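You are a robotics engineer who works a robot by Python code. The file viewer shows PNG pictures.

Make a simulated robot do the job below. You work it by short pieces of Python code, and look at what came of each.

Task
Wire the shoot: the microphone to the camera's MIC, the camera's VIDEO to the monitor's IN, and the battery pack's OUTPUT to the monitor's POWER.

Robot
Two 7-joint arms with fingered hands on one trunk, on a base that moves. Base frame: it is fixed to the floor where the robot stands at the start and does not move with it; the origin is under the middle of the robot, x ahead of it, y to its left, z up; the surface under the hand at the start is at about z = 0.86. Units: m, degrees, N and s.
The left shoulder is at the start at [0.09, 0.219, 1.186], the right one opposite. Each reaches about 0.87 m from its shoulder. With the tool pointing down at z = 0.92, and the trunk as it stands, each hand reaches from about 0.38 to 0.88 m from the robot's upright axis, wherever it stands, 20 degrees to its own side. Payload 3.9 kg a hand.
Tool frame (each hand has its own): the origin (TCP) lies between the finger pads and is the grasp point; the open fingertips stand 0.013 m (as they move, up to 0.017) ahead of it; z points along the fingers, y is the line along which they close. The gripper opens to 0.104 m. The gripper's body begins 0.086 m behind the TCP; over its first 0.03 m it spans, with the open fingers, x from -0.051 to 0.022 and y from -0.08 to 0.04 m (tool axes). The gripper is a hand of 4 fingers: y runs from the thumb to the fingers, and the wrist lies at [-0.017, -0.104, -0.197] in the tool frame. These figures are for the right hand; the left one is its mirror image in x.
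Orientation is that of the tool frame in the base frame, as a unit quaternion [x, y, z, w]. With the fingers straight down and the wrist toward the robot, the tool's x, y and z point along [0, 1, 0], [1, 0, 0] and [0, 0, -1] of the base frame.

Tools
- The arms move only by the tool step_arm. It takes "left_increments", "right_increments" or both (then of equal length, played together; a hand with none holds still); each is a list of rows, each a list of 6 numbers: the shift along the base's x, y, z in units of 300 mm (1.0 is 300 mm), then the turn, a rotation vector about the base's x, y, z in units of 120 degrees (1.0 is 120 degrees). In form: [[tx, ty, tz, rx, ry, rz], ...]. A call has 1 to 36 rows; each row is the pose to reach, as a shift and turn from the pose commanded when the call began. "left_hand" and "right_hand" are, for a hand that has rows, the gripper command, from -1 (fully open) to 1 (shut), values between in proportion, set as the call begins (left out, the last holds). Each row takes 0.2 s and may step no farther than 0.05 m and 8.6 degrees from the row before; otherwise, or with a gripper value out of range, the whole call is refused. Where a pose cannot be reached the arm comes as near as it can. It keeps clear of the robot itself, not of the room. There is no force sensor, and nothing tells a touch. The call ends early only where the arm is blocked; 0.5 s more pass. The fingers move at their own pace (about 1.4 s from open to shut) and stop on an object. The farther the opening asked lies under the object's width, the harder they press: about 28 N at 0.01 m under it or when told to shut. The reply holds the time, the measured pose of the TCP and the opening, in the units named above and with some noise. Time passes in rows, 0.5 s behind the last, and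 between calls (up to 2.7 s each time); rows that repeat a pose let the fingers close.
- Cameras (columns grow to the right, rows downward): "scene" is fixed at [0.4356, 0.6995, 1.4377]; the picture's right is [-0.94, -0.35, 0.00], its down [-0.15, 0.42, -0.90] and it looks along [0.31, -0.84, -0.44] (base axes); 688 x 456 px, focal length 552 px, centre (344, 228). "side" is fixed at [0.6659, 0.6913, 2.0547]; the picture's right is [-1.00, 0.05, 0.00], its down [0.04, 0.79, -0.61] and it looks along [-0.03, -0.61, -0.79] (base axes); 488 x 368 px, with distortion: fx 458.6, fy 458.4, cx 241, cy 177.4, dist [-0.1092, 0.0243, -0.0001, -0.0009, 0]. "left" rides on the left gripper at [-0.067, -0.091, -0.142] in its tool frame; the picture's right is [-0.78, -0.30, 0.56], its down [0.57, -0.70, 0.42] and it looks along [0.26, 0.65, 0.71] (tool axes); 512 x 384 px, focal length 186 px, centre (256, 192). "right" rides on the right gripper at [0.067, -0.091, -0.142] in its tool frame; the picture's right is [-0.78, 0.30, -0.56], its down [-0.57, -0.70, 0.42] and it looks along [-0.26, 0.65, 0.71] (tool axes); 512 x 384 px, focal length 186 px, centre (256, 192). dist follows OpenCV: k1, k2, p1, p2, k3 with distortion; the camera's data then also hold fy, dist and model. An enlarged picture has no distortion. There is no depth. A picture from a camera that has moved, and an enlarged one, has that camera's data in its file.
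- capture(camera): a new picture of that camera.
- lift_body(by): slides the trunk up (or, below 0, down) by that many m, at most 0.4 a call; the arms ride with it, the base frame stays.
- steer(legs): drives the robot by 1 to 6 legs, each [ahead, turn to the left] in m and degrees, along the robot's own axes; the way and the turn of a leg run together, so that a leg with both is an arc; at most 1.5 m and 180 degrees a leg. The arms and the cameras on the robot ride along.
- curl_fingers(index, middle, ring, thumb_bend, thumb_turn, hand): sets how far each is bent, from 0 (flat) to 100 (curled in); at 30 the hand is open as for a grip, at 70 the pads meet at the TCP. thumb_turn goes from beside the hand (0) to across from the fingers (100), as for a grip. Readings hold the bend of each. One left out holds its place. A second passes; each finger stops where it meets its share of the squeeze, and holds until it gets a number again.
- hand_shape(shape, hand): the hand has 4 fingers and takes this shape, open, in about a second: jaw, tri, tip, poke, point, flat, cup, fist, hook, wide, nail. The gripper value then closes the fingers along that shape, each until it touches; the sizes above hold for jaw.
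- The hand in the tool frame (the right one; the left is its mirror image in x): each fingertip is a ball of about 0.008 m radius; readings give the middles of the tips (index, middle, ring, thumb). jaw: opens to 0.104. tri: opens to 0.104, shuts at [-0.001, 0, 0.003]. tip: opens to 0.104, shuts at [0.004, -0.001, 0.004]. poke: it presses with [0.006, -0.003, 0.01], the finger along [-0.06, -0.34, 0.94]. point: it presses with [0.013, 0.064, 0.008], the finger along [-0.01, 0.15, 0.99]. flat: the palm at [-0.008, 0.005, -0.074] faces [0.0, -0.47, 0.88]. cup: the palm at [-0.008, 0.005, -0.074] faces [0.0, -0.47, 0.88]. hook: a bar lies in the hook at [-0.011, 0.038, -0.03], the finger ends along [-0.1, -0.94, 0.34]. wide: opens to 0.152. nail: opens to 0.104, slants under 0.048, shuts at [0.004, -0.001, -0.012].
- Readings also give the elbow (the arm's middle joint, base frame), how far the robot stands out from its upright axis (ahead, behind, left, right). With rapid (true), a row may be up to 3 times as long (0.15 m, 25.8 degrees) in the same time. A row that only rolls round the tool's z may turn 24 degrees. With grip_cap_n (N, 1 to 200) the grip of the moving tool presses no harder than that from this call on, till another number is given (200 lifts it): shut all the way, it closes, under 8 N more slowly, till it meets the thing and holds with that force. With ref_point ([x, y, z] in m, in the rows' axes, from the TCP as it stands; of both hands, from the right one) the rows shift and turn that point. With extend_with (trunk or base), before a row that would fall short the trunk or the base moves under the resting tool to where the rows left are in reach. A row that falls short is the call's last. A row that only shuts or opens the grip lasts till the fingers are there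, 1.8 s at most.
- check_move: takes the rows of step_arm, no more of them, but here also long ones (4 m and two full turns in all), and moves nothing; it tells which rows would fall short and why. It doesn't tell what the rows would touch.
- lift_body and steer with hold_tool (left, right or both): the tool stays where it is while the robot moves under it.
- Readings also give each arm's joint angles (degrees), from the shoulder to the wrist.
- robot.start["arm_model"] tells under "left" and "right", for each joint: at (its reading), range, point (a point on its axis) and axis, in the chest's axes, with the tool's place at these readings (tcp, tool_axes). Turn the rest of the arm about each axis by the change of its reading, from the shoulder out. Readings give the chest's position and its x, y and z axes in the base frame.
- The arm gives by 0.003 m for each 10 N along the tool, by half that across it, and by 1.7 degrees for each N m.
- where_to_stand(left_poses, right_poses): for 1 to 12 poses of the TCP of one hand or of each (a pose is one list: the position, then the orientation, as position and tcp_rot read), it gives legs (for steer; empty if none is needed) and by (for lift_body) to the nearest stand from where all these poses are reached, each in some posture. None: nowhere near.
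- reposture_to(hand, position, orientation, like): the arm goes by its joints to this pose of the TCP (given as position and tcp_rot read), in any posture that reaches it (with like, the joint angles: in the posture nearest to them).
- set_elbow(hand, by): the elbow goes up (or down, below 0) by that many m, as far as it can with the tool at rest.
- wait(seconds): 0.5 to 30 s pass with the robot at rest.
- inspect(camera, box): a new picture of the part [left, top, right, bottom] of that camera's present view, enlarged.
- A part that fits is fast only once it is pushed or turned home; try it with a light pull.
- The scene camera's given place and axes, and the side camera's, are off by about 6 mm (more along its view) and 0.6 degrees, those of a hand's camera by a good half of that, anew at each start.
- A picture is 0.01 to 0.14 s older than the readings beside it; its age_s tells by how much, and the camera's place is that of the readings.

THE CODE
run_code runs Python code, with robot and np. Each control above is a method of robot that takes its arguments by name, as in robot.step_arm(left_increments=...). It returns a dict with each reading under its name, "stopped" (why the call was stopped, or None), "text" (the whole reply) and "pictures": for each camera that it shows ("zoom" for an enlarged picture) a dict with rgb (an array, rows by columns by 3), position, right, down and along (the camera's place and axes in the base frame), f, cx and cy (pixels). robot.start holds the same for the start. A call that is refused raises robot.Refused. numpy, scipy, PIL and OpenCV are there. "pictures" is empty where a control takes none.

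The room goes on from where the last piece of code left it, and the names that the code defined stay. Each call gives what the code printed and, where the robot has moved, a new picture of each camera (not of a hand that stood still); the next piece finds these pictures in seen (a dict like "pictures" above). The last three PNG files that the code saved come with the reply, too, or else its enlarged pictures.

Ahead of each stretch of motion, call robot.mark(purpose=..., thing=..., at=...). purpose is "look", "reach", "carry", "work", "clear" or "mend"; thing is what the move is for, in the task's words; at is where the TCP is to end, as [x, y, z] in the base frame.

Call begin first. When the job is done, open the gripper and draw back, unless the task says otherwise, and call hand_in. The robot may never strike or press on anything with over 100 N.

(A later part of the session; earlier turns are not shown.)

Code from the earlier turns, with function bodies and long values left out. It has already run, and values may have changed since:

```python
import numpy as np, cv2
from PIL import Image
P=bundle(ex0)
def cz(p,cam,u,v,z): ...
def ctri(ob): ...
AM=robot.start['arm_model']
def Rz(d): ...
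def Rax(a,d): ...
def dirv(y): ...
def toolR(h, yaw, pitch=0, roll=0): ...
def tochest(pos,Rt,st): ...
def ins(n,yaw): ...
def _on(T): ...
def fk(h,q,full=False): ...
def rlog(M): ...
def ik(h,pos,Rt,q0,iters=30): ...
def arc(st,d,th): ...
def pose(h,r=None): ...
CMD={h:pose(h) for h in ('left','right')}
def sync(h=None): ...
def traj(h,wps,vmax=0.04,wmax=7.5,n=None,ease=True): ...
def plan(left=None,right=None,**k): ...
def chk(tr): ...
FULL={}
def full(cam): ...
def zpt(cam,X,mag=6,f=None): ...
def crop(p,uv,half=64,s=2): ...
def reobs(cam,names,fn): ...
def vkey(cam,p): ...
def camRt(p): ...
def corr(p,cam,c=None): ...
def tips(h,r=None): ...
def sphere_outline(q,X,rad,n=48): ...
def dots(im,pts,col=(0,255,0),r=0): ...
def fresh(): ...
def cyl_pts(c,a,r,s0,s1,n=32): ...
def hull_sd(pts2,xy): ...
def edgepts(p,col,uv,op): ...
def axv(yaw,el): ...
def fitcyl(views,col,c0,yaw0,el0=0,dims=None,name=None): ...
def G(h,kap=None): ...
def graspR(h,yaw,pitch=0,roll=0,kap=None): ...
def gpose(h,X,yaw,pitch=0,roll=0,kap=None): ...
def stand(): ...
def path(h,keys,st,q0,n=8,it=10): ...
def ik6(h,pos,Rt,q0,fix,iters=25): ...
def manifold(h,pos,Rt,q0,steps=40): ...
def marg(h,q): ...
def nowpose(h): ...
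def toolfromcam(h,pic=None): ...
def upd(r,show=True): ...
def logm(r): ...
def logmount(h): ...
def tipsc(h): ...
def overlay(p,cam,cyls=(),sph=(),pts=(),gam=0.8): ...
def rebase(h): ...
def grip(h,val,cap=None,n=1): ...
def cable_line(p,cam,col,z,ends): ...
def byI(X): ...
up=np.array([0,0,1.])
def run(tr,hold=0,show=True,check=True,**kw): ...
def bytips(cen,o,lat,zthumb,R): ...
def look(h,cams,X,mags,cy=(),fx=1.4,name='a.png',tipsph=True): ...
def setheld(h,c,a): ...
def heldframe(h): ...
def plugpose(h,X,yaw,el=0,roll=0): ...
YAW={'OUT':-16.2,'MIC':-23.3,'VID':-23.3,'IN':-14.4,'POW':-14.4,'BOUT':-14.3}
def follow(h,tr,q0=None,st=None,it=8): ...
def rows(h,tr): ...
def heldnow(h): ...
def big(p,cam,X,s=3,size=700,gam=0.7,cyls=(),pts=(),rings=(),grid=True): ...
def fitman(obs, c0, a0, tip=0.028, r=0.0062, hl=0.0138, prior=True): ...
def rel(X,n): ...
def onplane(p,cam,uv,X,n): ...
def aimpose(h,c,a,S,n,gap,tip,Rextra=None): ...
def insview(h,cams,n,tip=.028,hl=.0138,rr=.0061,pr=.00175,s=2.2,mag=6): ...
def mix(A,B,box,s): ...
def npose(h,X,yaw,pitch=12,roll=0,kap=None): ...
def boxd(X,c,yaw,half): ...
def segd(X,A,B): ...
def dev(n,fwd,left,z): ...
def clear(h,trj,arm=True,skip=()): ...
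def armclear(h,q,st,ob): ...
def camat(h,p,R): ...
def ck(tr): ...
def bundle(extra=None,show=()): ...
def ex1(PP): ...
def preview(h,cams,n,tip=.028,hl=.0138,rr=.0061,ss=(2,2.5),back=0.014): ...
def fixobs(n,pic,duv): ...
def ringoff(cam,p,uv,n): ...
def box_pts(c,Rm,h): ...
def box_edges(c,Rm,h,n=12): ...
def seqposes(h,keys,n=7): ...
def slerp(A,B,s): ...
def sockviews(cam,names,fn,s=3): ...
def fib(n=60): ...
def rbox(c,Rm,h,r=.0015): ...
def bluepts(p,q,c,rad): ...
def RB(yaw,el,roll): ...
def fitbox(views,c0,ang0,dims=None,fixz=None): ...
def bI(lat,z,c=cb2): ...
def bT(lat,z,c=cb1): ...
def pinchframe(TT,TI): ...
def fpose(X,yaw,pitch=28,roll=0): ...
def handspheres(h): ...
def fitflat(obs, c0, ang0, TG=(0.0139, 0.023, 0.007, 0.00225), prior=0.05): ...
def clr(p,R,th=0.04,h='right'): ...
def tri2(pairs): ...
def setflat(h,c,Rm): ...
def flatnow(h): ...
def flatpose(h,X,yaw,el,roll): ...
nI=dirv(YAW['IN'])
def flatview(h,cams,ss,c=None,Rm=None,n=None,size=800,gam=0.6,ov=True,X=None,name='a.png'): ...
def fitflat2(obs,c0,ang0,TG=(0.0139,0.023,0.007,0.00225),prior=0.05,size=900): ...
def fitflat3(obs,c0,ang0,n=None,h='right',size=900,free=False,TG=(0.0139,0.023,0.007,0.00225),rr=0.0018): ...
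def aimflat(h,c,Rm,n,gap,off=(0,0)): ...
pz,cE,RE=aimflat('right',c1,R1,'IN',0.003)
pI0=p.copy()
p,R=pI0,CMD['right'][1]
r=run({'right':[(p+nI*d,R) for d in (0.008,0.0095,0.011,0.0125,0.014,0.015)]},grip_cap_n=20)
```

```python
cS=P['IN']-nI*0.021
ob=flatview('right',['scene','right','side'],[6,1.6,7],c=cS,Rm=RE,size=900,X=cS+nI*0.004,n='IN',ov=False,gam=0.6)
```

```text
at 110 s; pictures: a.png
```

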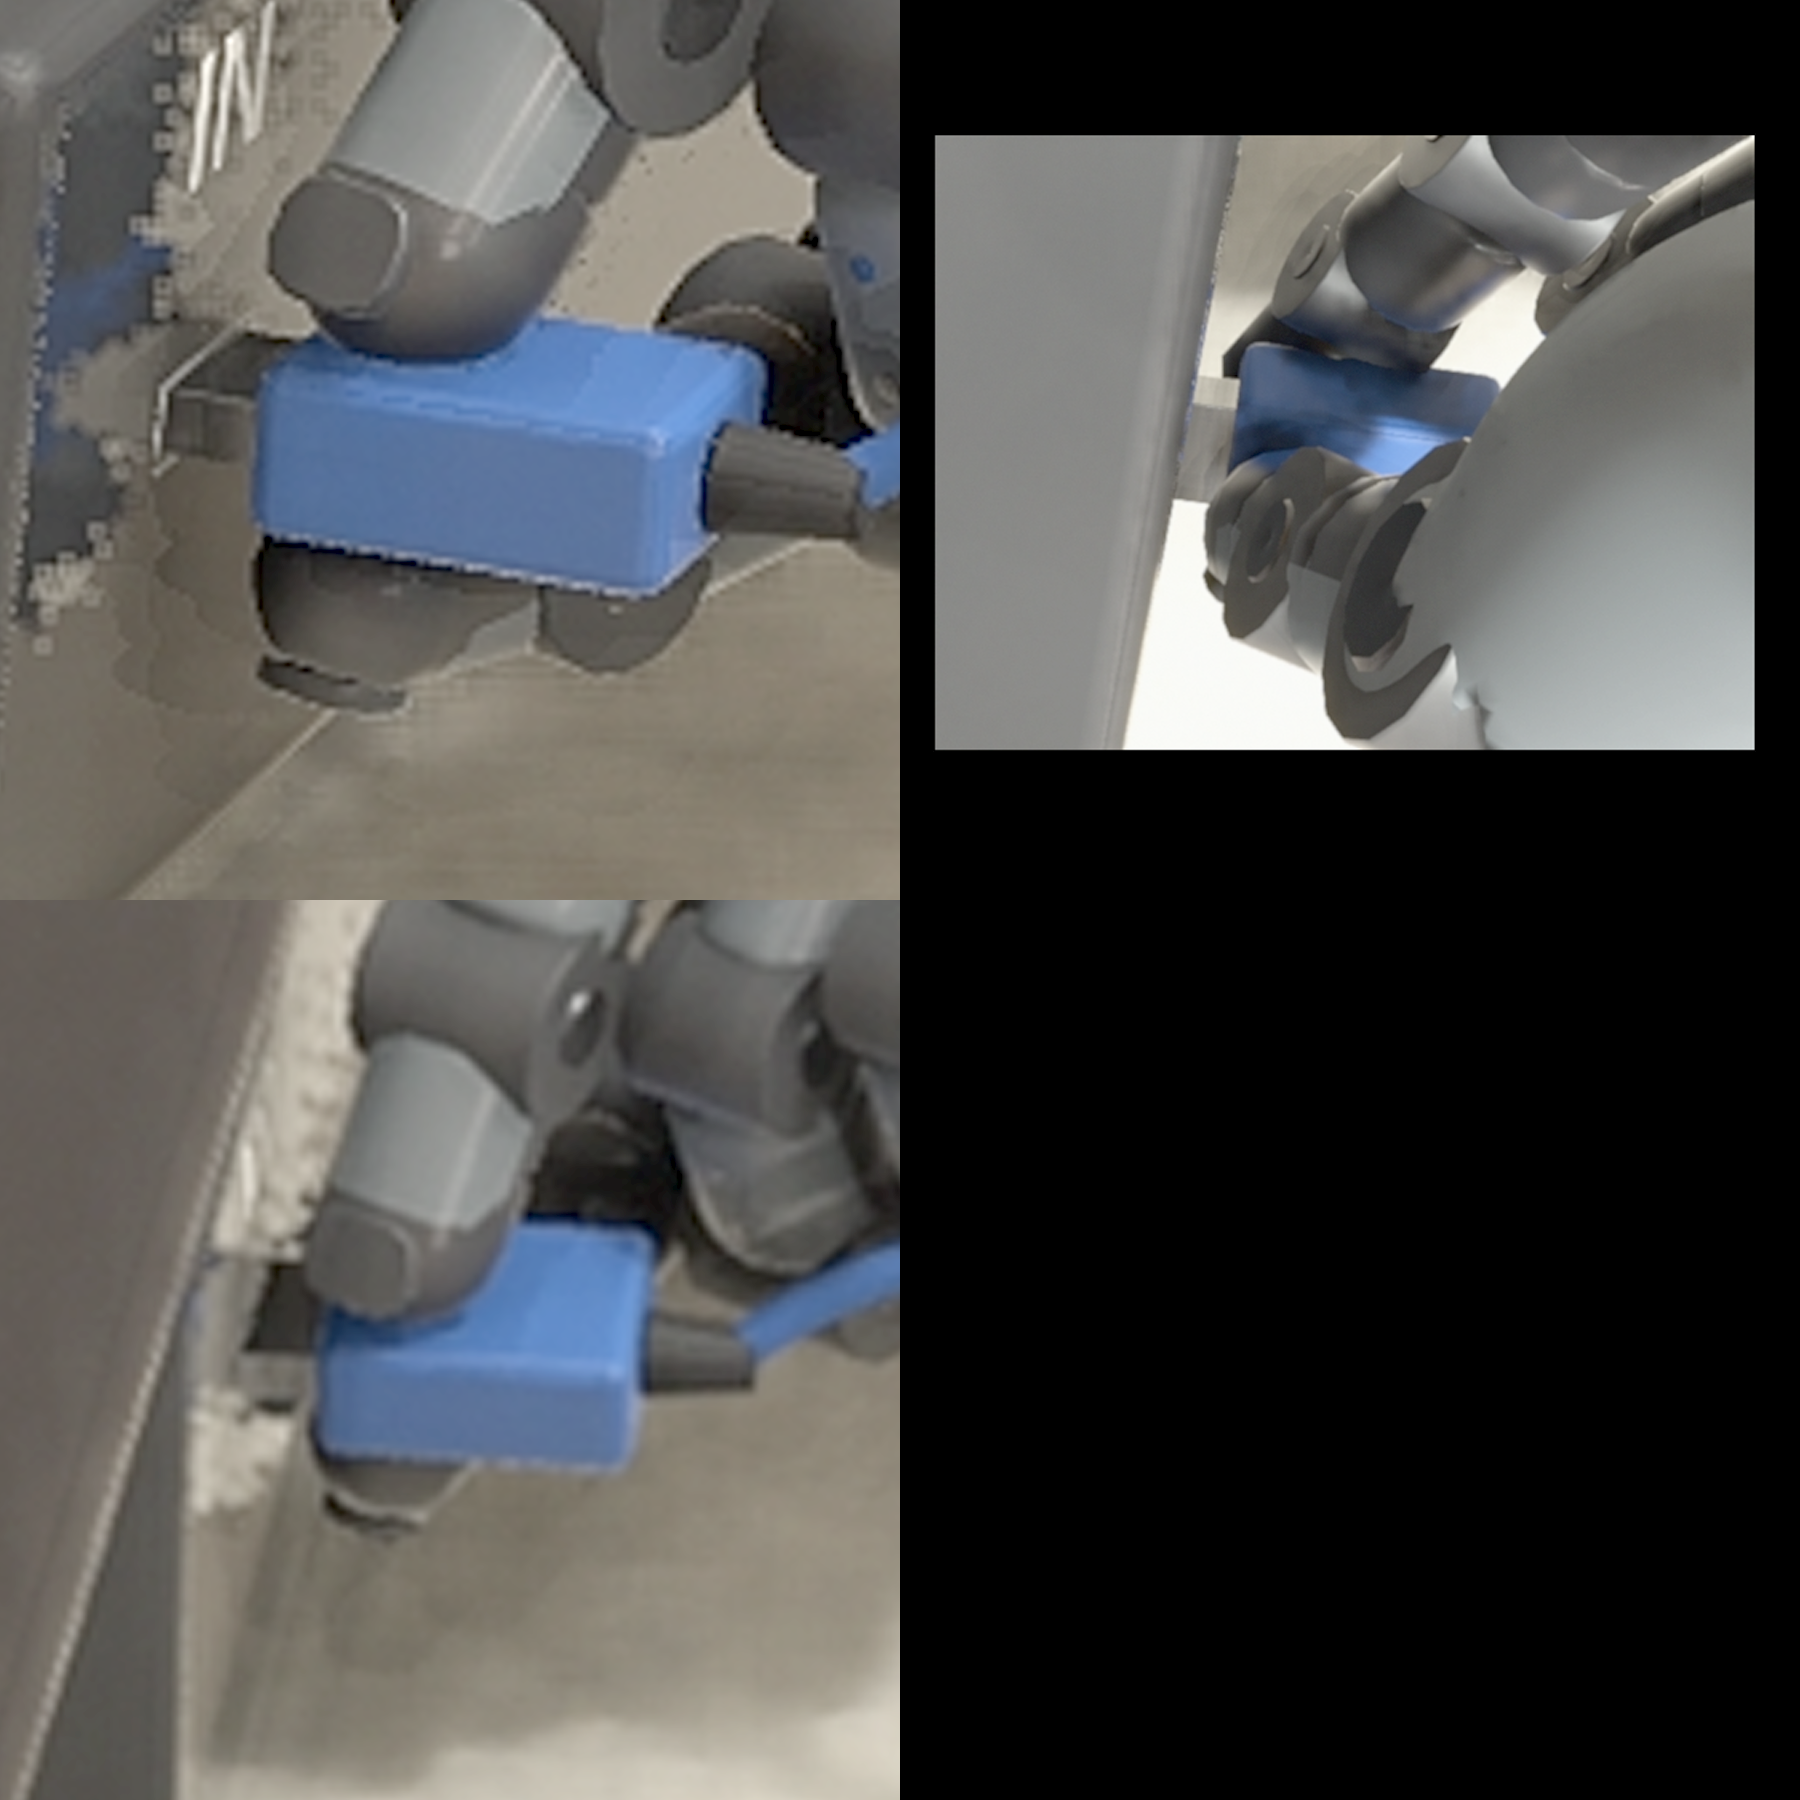

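```python
o=[ob[0]+({'edge':[(258,420),(253,500),(290,535),(450,564),(630,596),(690,566),(766,385),(740,345),(620,329),(560,321),(285,356)],
   'lines':[((0,-10.1,-5.2),0,[(300,393),(640,440)]),((18,-7,-2.25),0,[(175,396),(245,402)])]},),
   ob[1]+({'edge':[(1270,343),(1380,361),(1480,378),(1240,380),(1230,450)],'tongue':[(1215,377),(1195,501)]},),
   ob[2]+({'edge':[(320,1400),(319,1435),(350,1458),(480,1466),(605,1473),(634,1440),(656,1260),(630,1229),(540,1222)]},)]
for sel in ((0,1,2),(0,2)):
    c1,R1=fitflat3([o[i] for i in sel],cS,[YAW['IN'],0,185],'IN')
p,R=toolfromcam('right');T=tipsc('right');print((T+np.array([-2.3,1.6,-0.6])*1e-3-c1)@R1*1000)
```

```text
[ 0.5318 -0.539   0.9006] [-12.3  -3.5 182.5] camshift [-2.7  0.8 -0.4] dims [0.   0.01 0.01] 
res [-0.18 -0.2  -0.3  -0.14  0.    0.43  0.34  0.13 -0.07 -0.16  0.25  0.15
 -0.16  0.06 -0.15  0.17  0.04 -0.15  0.08 -0.06 -0.02  0.1   0.08  0.3
  0.36  0.28  0.15 -0.2  -0.26  0.16  0.25  0.01 -0.01  0.03 -0.27  0.08
 -0.04  0.04  0.07  0.09]
sd [0.09 0.33 0.21 0.56 0.49 0.71]
tip rel [ 2.4  0.7 -0. ]
[ 0.5318 -0.539   0.9006] [-11.8  -3.1 182.4] camshift [-0.  0. -0.] dims [0.01 0.01 0.01] 
res [-0.14 -0.19 -0.27 -0.14 -0.04  0.39  0.39  0.15 -0.07 -0.18  0.23  0.17
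 -0.19  0.09 -0.12  0.12  0.32  0.34  0.27  0.16 -0.24 -0.2   0.14  0.24
  0.01 -0.01  0.03 -0.    0.   -0.    0.06  0.06  0.07]
sd [0.1  0.34 0.21 1.   0.78 0.73]
tip rel [2.4 0.9 0.2]
[[  7.7432   2.9549  10.2725]
 [-27.7954  31.4805 -34.404 ]
 [-46.4688  27.7874 -42.7183]
 [  5.2679   3.4841 -14.1185]]
at 110 s; pictures: none, as the robot has not moved
```

```python
p,R=CMD['right'];lI=np.cross(up,nI)
robot.mark(purpose='mend',thing='blue video plug: firmer pinch after it slid',at=[float(x) for x in p])
r=run({'right':[(p+[0,0,-0.001]+lI*0.0005,R)]},grip_cap_n=28)
r=robot.curl_fingers(index=70,hand='right');upd(r,False)
print(r['right_fingertips'],r['right_bend'],r['right_opening'])
ob=flatview('right',['scene','side'],[6,7],c=cS,Rm=RE,size=900,X=cS+nI*0.004,n='IN',ov=False,gam=0.6)
```

```text
NOTE ["right joints allow a turn about the tool's z of: [40.0, -80.0]"]
t 110.7 right [ 0.5369 -0.5395  0.9161] err mm [-2.4  0.1  0.3] deg [ 0.1  0.6 -0. ] open 0.0122 q [21.5, 49.0, 1.9, 62.4, -97.8, 98.1, -79.9] chest z 1.1996
[[0.0092, 0.0229, 0.007], [-0.0108, -0.003, -0.0465], [-0.0295, -0.0074, -0.0544], [0.0047, 0.0007, -0.0005]] [56.0, 93.0, 95.0, 75.0, 100.0] 0.0082
at 112 s; pictures: scene, side, a.png
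```

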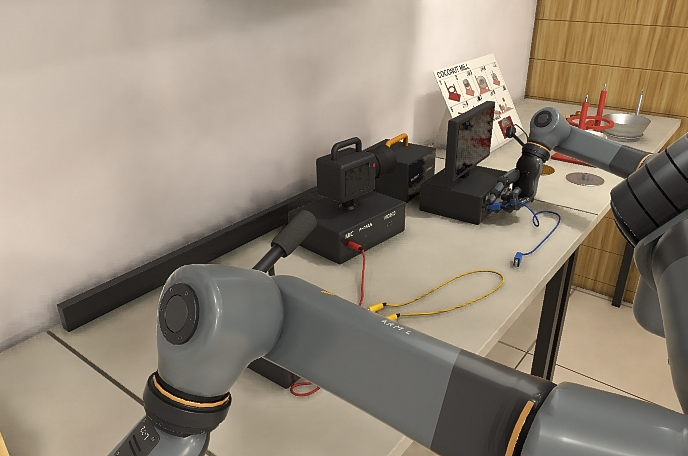

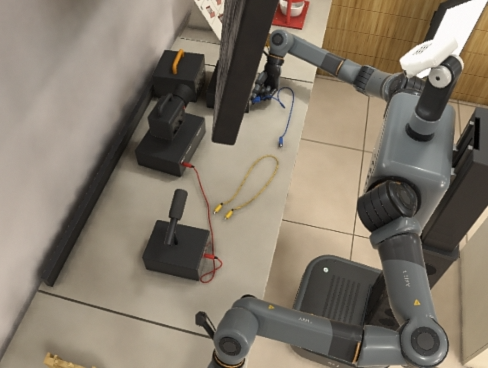

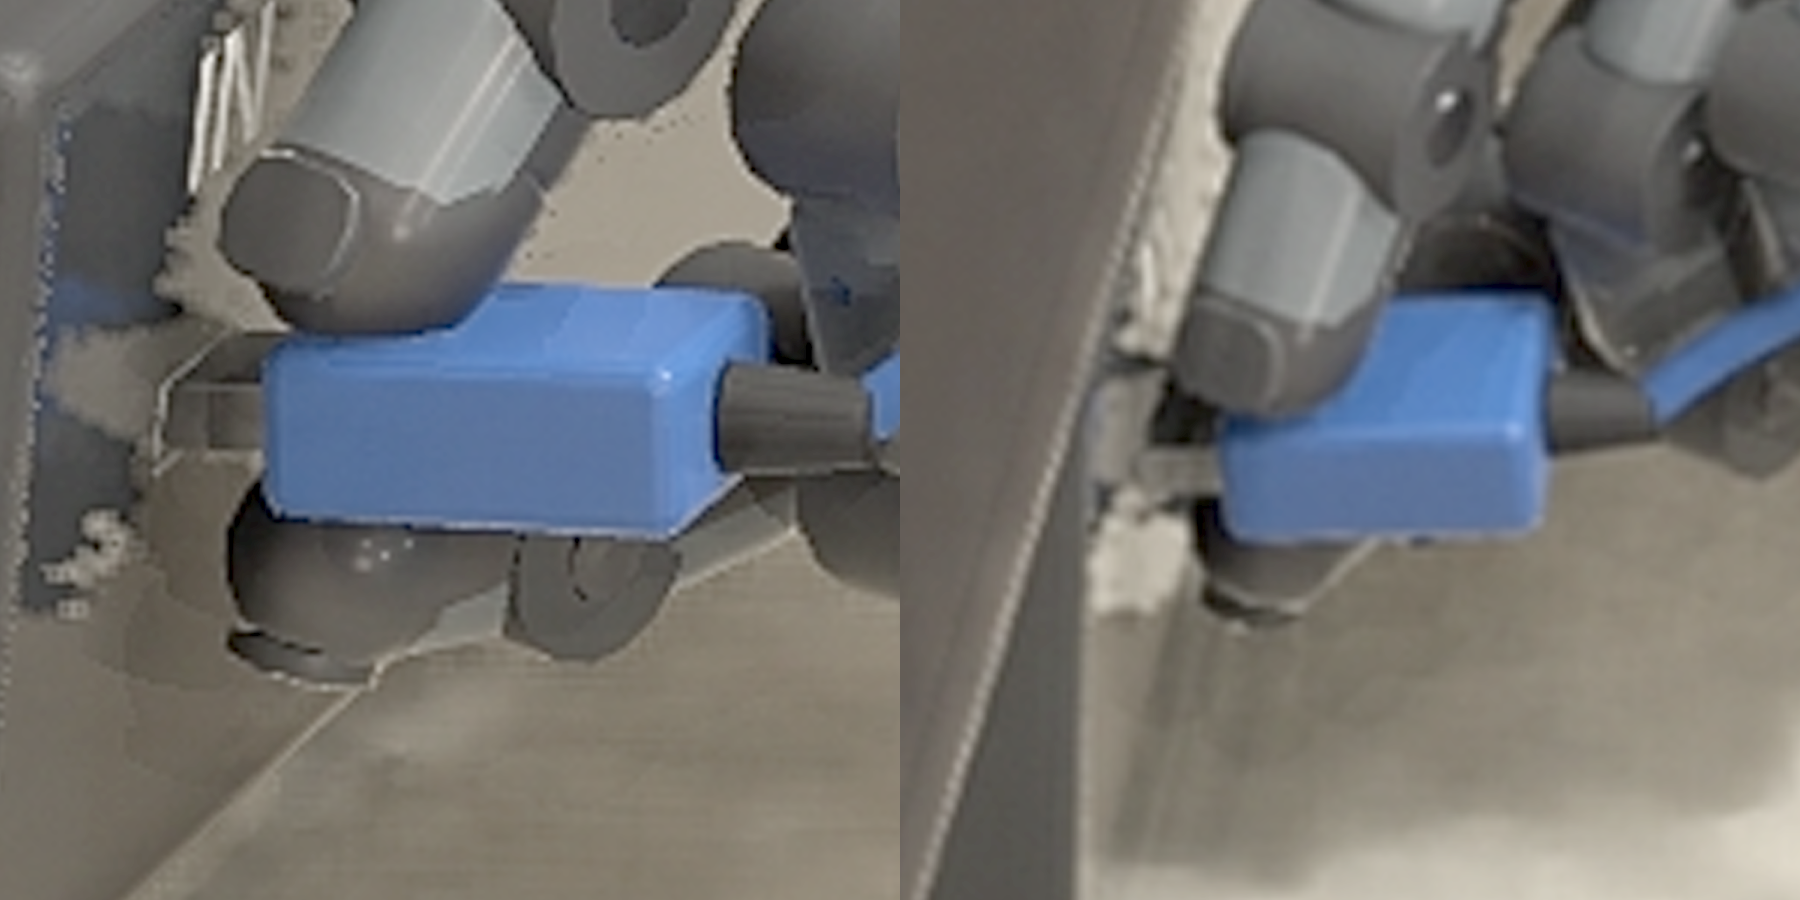

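```python
o=[ob[0]+({'edge':[(264,390),(265,490),(300,519),(480,528),(655,536),(720,500),(769,335),(740,295),(620,289),(520,283)],
   'lines':[((0,-10.1,-5.2),0,[(300,364),(650,377)]),((18,-7,-2.25),0,[(180,386),(250,386)])]},),
   ob[1]+({'edge':[(1221,470),(1223,515),(1260,541),(1400,535),(1510,531),(1543,490),(1552,330),(1525,295),(1420,296)]},)]
c1,R1=fitflat3(o,cS,[YAW['IN'],-8,185],'IN')
p,R=toolfromcam('right');T=tipsc('right');print((T+np.array([-2.3,1.6,-0.6])*1e-3-c1)@R1*1000)
print([rel(t+np.array([-2.3,1.6,-0.6])*1e-3,'IN') for t in T]);print(pose('right')[0]-CMD['right'][0])
ob3=flatview('right',['right'],[1.6],c=c1,Rm=R1,size=900,X=cS+nI*0.004,n='IN',ov=False,gam=0.6)
```

```text
[ 0.5317 -0.5402  0.9026] [-10.9  -9.4 184.9] camshift [ 0. -0. -0.] dims [0.01 0.   0.01] 
res [-0.22 -0.11  0.06 -0.03 -0.17  0.52  0.37  0.09  0.07  0.12  0.03 -0.2
 -0.02 -0.17  0.1   0.55  0.29  0.09 -0.   -0.11 -0.34 -0.06  0.12  0.01
 -0.03  0.07  0.   -0.   -0.    0.06  0.04  0.08]
sd [0.1  0.34 0.21 1.04 0.73 0.69]
tip rel [ 2.3  0.  -0.3]
[[ 11.4483   2.2254  11.3615]
 [-29.0399  29.5479 -27.9737]
 [-48.4692  25.378  -34.0214]
 [  6.6517   0.5751 -11.954 ]]
[array([-10.9,  -2. ,  -9.8]), array([-42.9, -34.6,  33.2]), array([-61.2, -32.1,  42.7]), array([-11.8,  -2.4,  14.1])]
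[ 0.0005 -0.0006 -0.    ]
at 112 s; pictures: a.png
```

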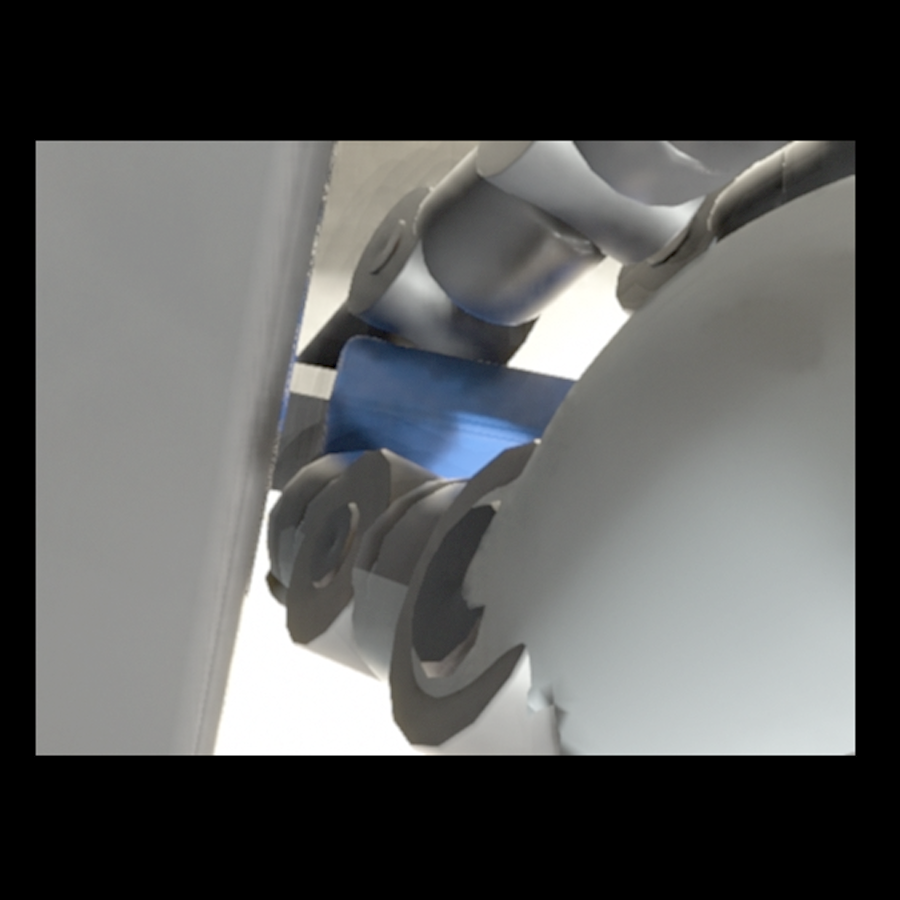

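```python
p,R=CMD['right'];pm=pose('right')[0]+np.array([-1.5,1.6,-0.6])*1e-3
t=c1+R1[:,0]*0.0225
Rd=RB(YAW['IN'],-1.5,180.5)@R1.T
p2=p+(Rd-np.eye(3))@(pm-t);R2=Rd@R
print(p2-p,clr(p2+nI*0.002,R2,0.012))
tr=plan(right=[(p2+nI*0.0007,R2)],wmax=3)
r=run(tr);print(r['right_fingertips'],r['right_opening'])
ob=flatview('right',['scene','side'],[6,7],c=cS,Rm=RE,size=900,X=cS+nI*0.004,n='IN',ov=False,gam=0.6)
```

```text
[-0.0014  0.0024 -0.0026] {'monbox': [(-0.001, 4), (0.002, 5), (0.003, 6)], 'table': [(0.012, 3), (0.013, 2), (0.018, 4)]}
NOTE ["right joints allow a turn about the tool's z of: [60.0, -80.0]"]
t 113.1 right [ 0.5385 -0.5381  0.9125] err mm [-0.1 -0.7 -0.7] deg [-0.   0.6  0.2] open 0.0082 q [13.4, 48.5, 5.6, 72.6, -98.5, 89.1, -79.6] chest z 1.1996
[[0.0092, 0.0229, 0.007], [-0.0108, -0.003, -0.0465], [-0.0295, -0.0074, -0.0544], [0.0047, 0.0007, -0.0005]] 0.0082
at 113 s; pictures: scene, right, side, a.png
```

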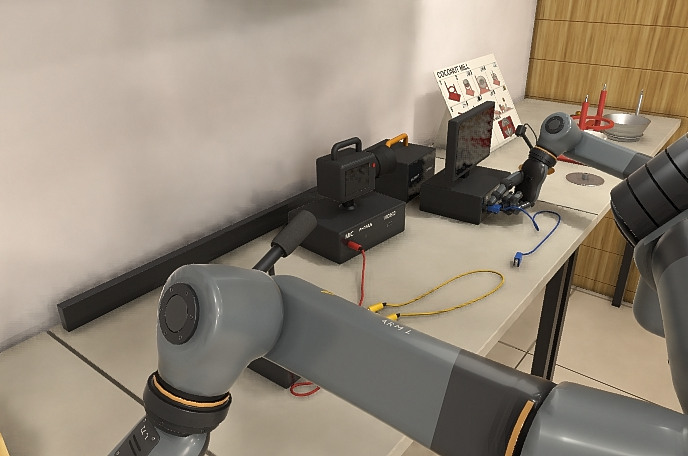

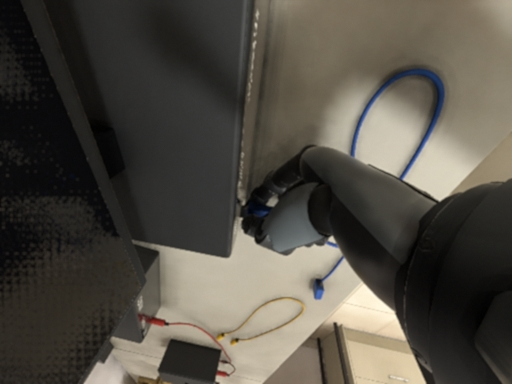

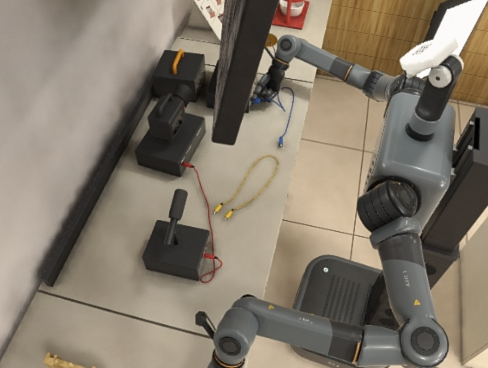

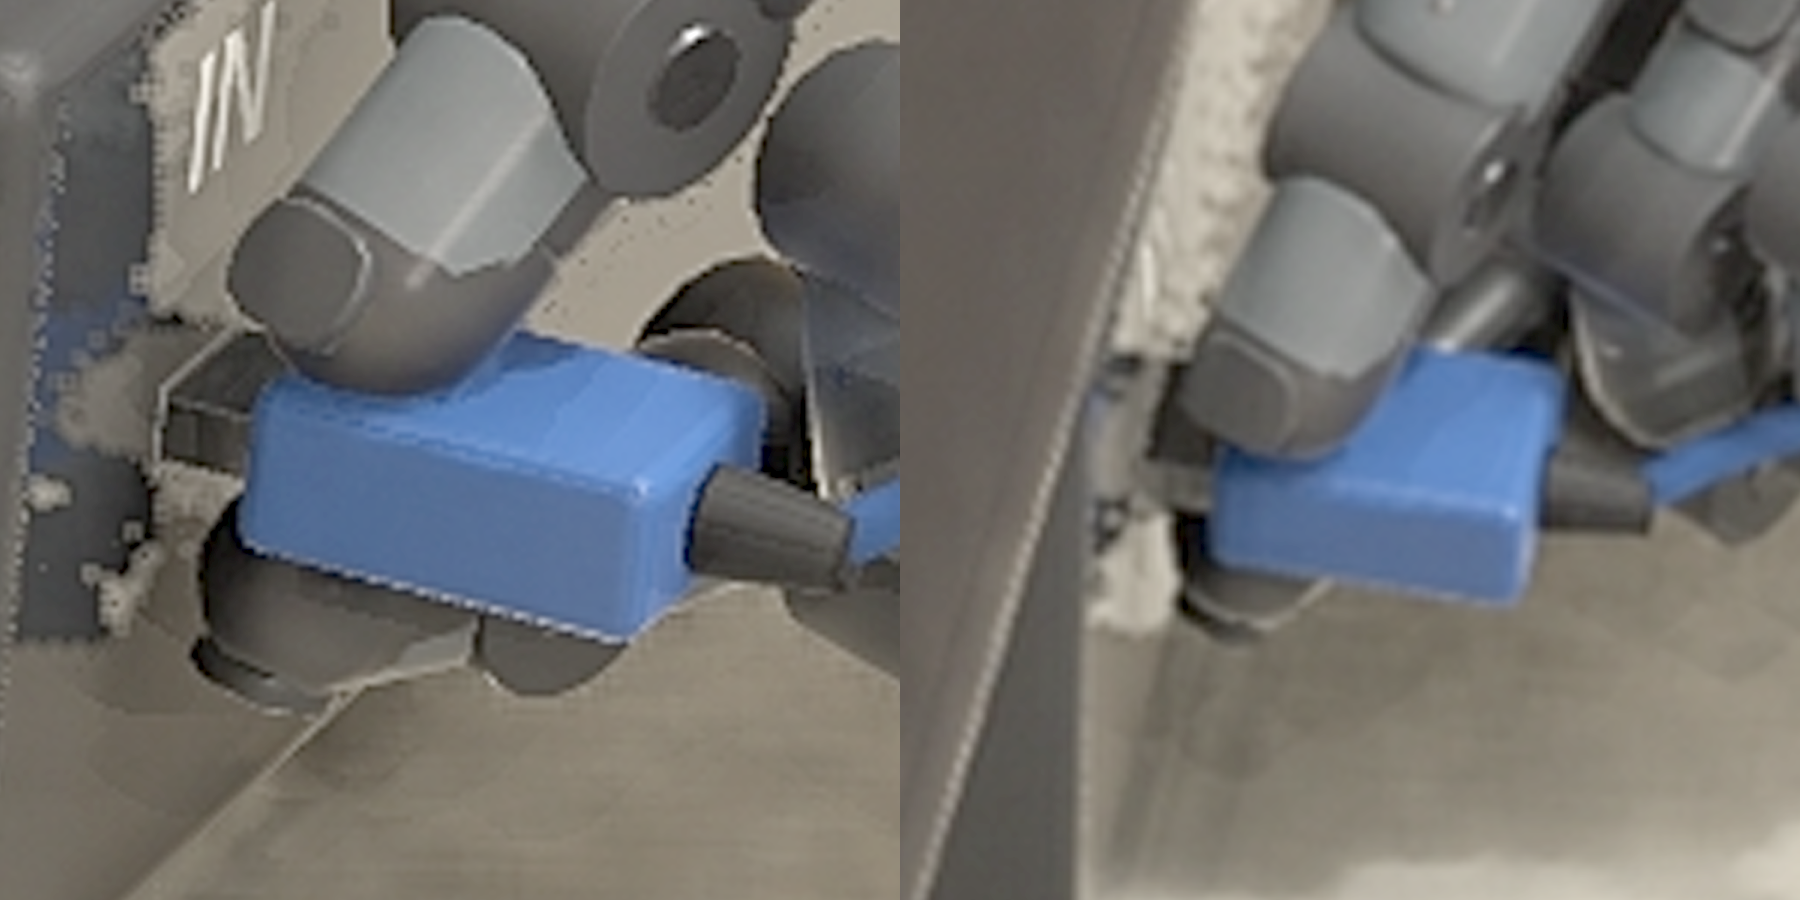

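```python
p,R=CMD['right'];pI1=p.copy()
robot.mark(purpose='work',thing='blue video plug into the monitor IN',at=[float(x) for x in p+nI*0.005])
r=run({'right':[(p+nI*d+[0,0,0.0003],R) for d in (0.0013,0.0026,0.0038,0.005)]});print(r['right_fingertips'],r['right_opening'])
ob=flatview('right',['scene','side'],[6,7],c=cS,Rm=RE,size=900,X=cS+nI*0.004,n='IN',ov=False,gam=0.6)
```

```text
NOTE ["right joints allow a turn about the tool's z of: [60.0, -80.0]"]
t 113.9 right [ 0.5393 -0.5388  0.9132] err mm [-4.2 -0.2 -0.3] deg [ 0.1  0.7 -0. ] open 0.0082 q [14.3, 48.4, 5.1, 71.7, -98.7, 89.2, -79.7] chest z 1.1998
[[0.0092, 0.0229, 0.007], [-0.0108, -0.003, -0.0465], [-0.0295, -0.0074, -0.0544], [0.0035, 0.0009, 0.0002]] 0.0082
at 114 s; pictures: scene, side, a.png
```

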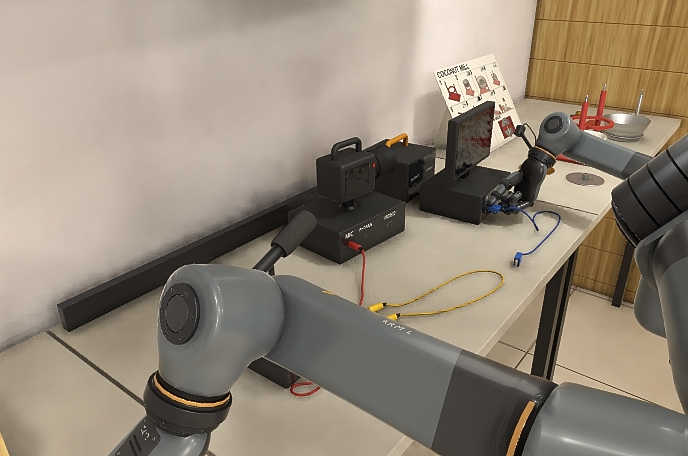

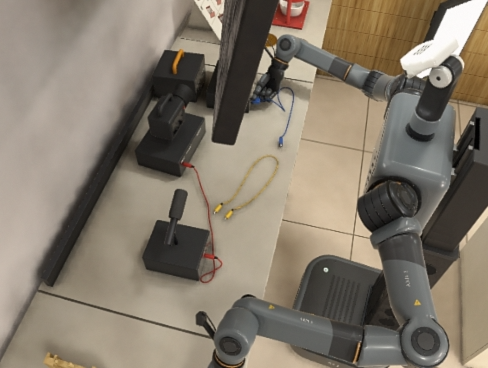

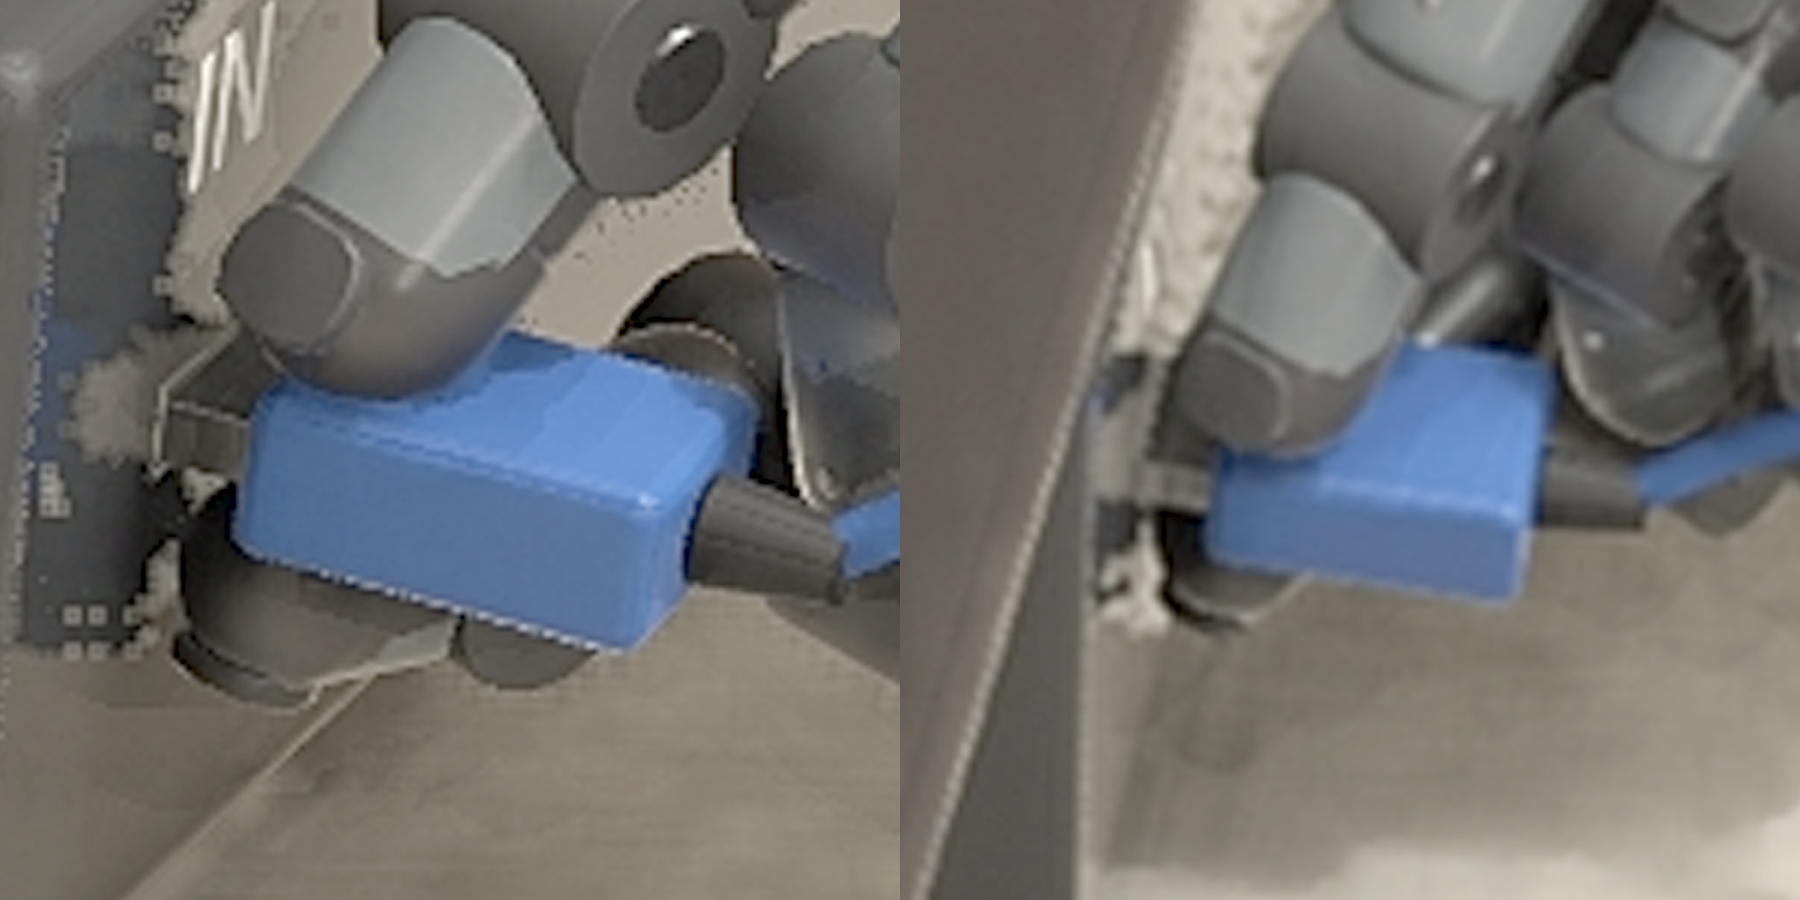

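```python
p,R=CMD['right']
robot.mark(purpose='mend',thing='blue video plug: hold it in IN while the left finger comes to press it home',at=[float(x) for x in p-nI*0.004])
r=run({'right':[(p-nI*0.002,R),(p-nI*0.004,R)]})
r=robot.hand_shape(shape='poke',hand='left');upd(r,False)
print(r['left_fingertips'],r['left_bend'],r['left_joint angles'],pose('left'),CMD['left'][0])
print(AM['left']['range'])
ob=flatview('right',['scene','side'],[6,7],c=cS,Rm=RE,size=900,X=cS+nI*0.004,n='IN',ov=False,gam=0.6)
full('left');Image.fromarray(cv2.resize(np.asarray(FULL['left']['rgb']).astype(np.uint8),None,fx=2,fy=2)).save('b.png')
```

```text
NOTE ["right joints allow a turn about the tool's z of: [60.0, -80.0]"]
t 115.2 right [ 0.5394 -0.5383  0.9135] err mm [-0.2 -0.7 -0. ] deg [0.  0.6 0. ] open 0.0082 q [13.6, 48.6, 5.4, 72.5, -98.4, 89.1, -79.5] chest z 1.1994
[[-0.0064, -0.0038, 0.0028], [0.011, -0.0031, -0.0425], [0.0298, -0.0071, -0.0464], [-0.0164, 0.0012, -0.0338]] [72.0, 91.0, 91.0, 100.0, 85.0] [125.8, 146.6, -136.7, 118.1, 52.4, -83.0, 78.4] (array([0.7005, 0.4596, 0.98  ]), array([[-0.8201,  0.5564, -0.134 ],
       [ 0.5702,  0.8143, -0.1086],
       [ 0.0487, -0.1654, -0.985 ]])) [0.7005 0.4606 0.9789]
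[[-66.0, 170.0], [-23.0, 147.0], [-147.0, 147.0], [2.0, 144.0], [-164.0, 164.0], [-115.0, 115.0], [-172.0, 172.0]]
at 117 s; pictures: scene, left, side, a.png, b.png
```

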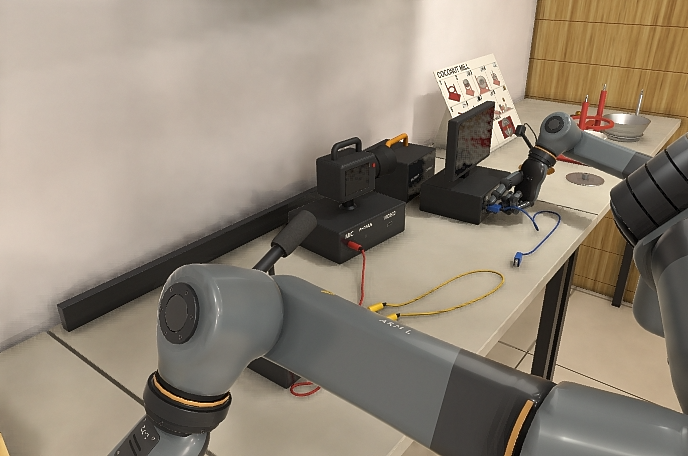

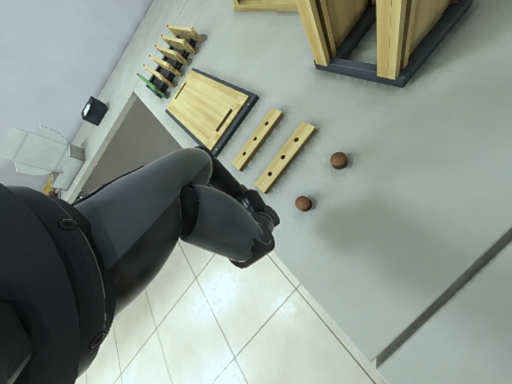

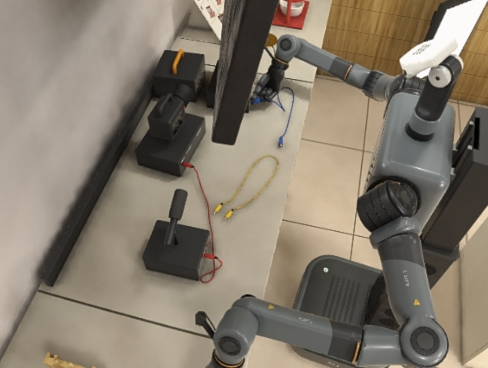

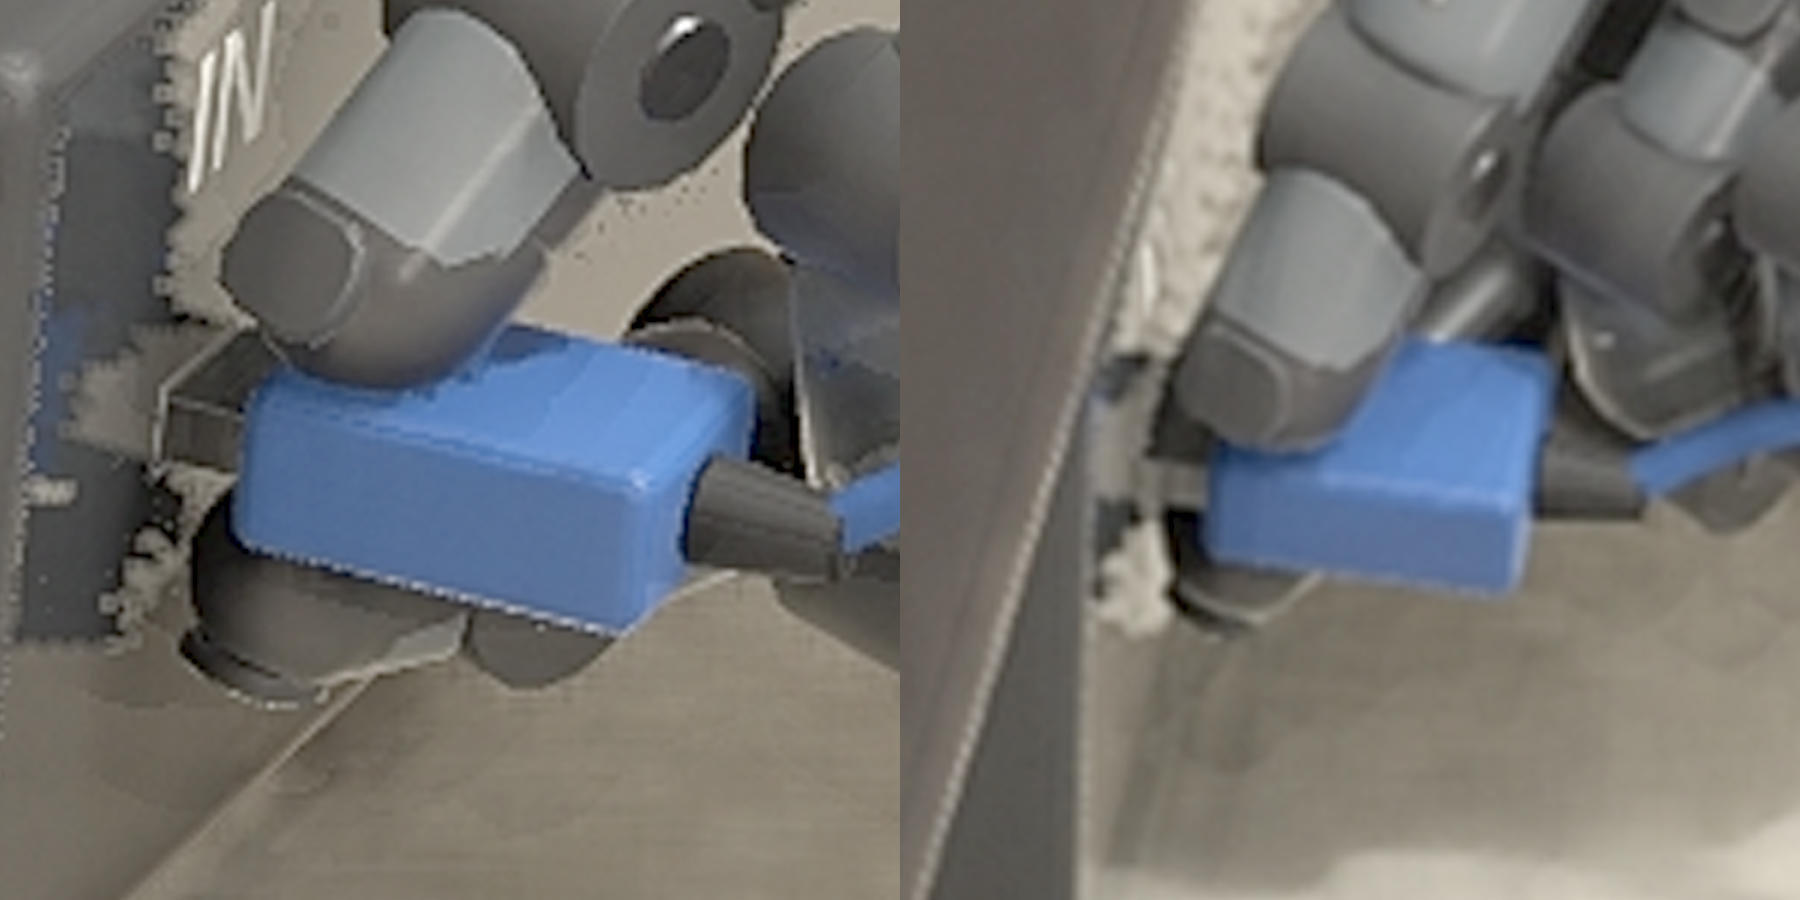

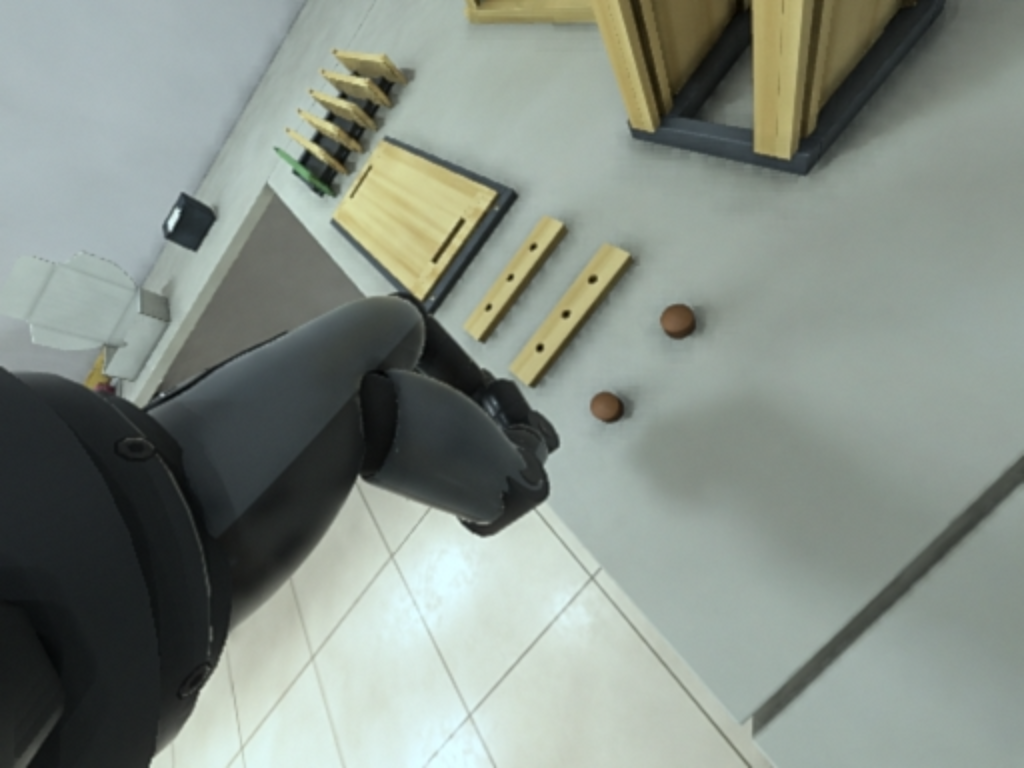

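```python
p,R=CMD['right']
r=run({'right':[(p-nI*0.0009,R),(p-nI*0.0018,R)]});print(r['right_fingertips'])
ob=flatview('right',['scene','side'],[6,7],c=cS,Rm=RE,size=900,X=cS+nI*0.004,n='IN',ov=False,gam=0.6)
```

```text
NOTE ["right joints allow a turn about the tool's z of: [60.0, -80.0]"]
t 117.8 right [ 0.5382 -0.5382  0.9144] err mm [ 0.4 -1.   0.9] deg [0.  0.6 0.2] open 0.0083 q [13.4, 48.7, 5.5, 72.9, -98.3, 89.1, -79.3] chest z 1.1994
[[0.0092, 0.0229, 0.007], [-0.0108, -0.003, -0.0465], [-0.0295, -0.0074, -0.0544], [0.0061, 0.0007, -0.0002]]
at 118 s; pictures: scene, side, a.png
```

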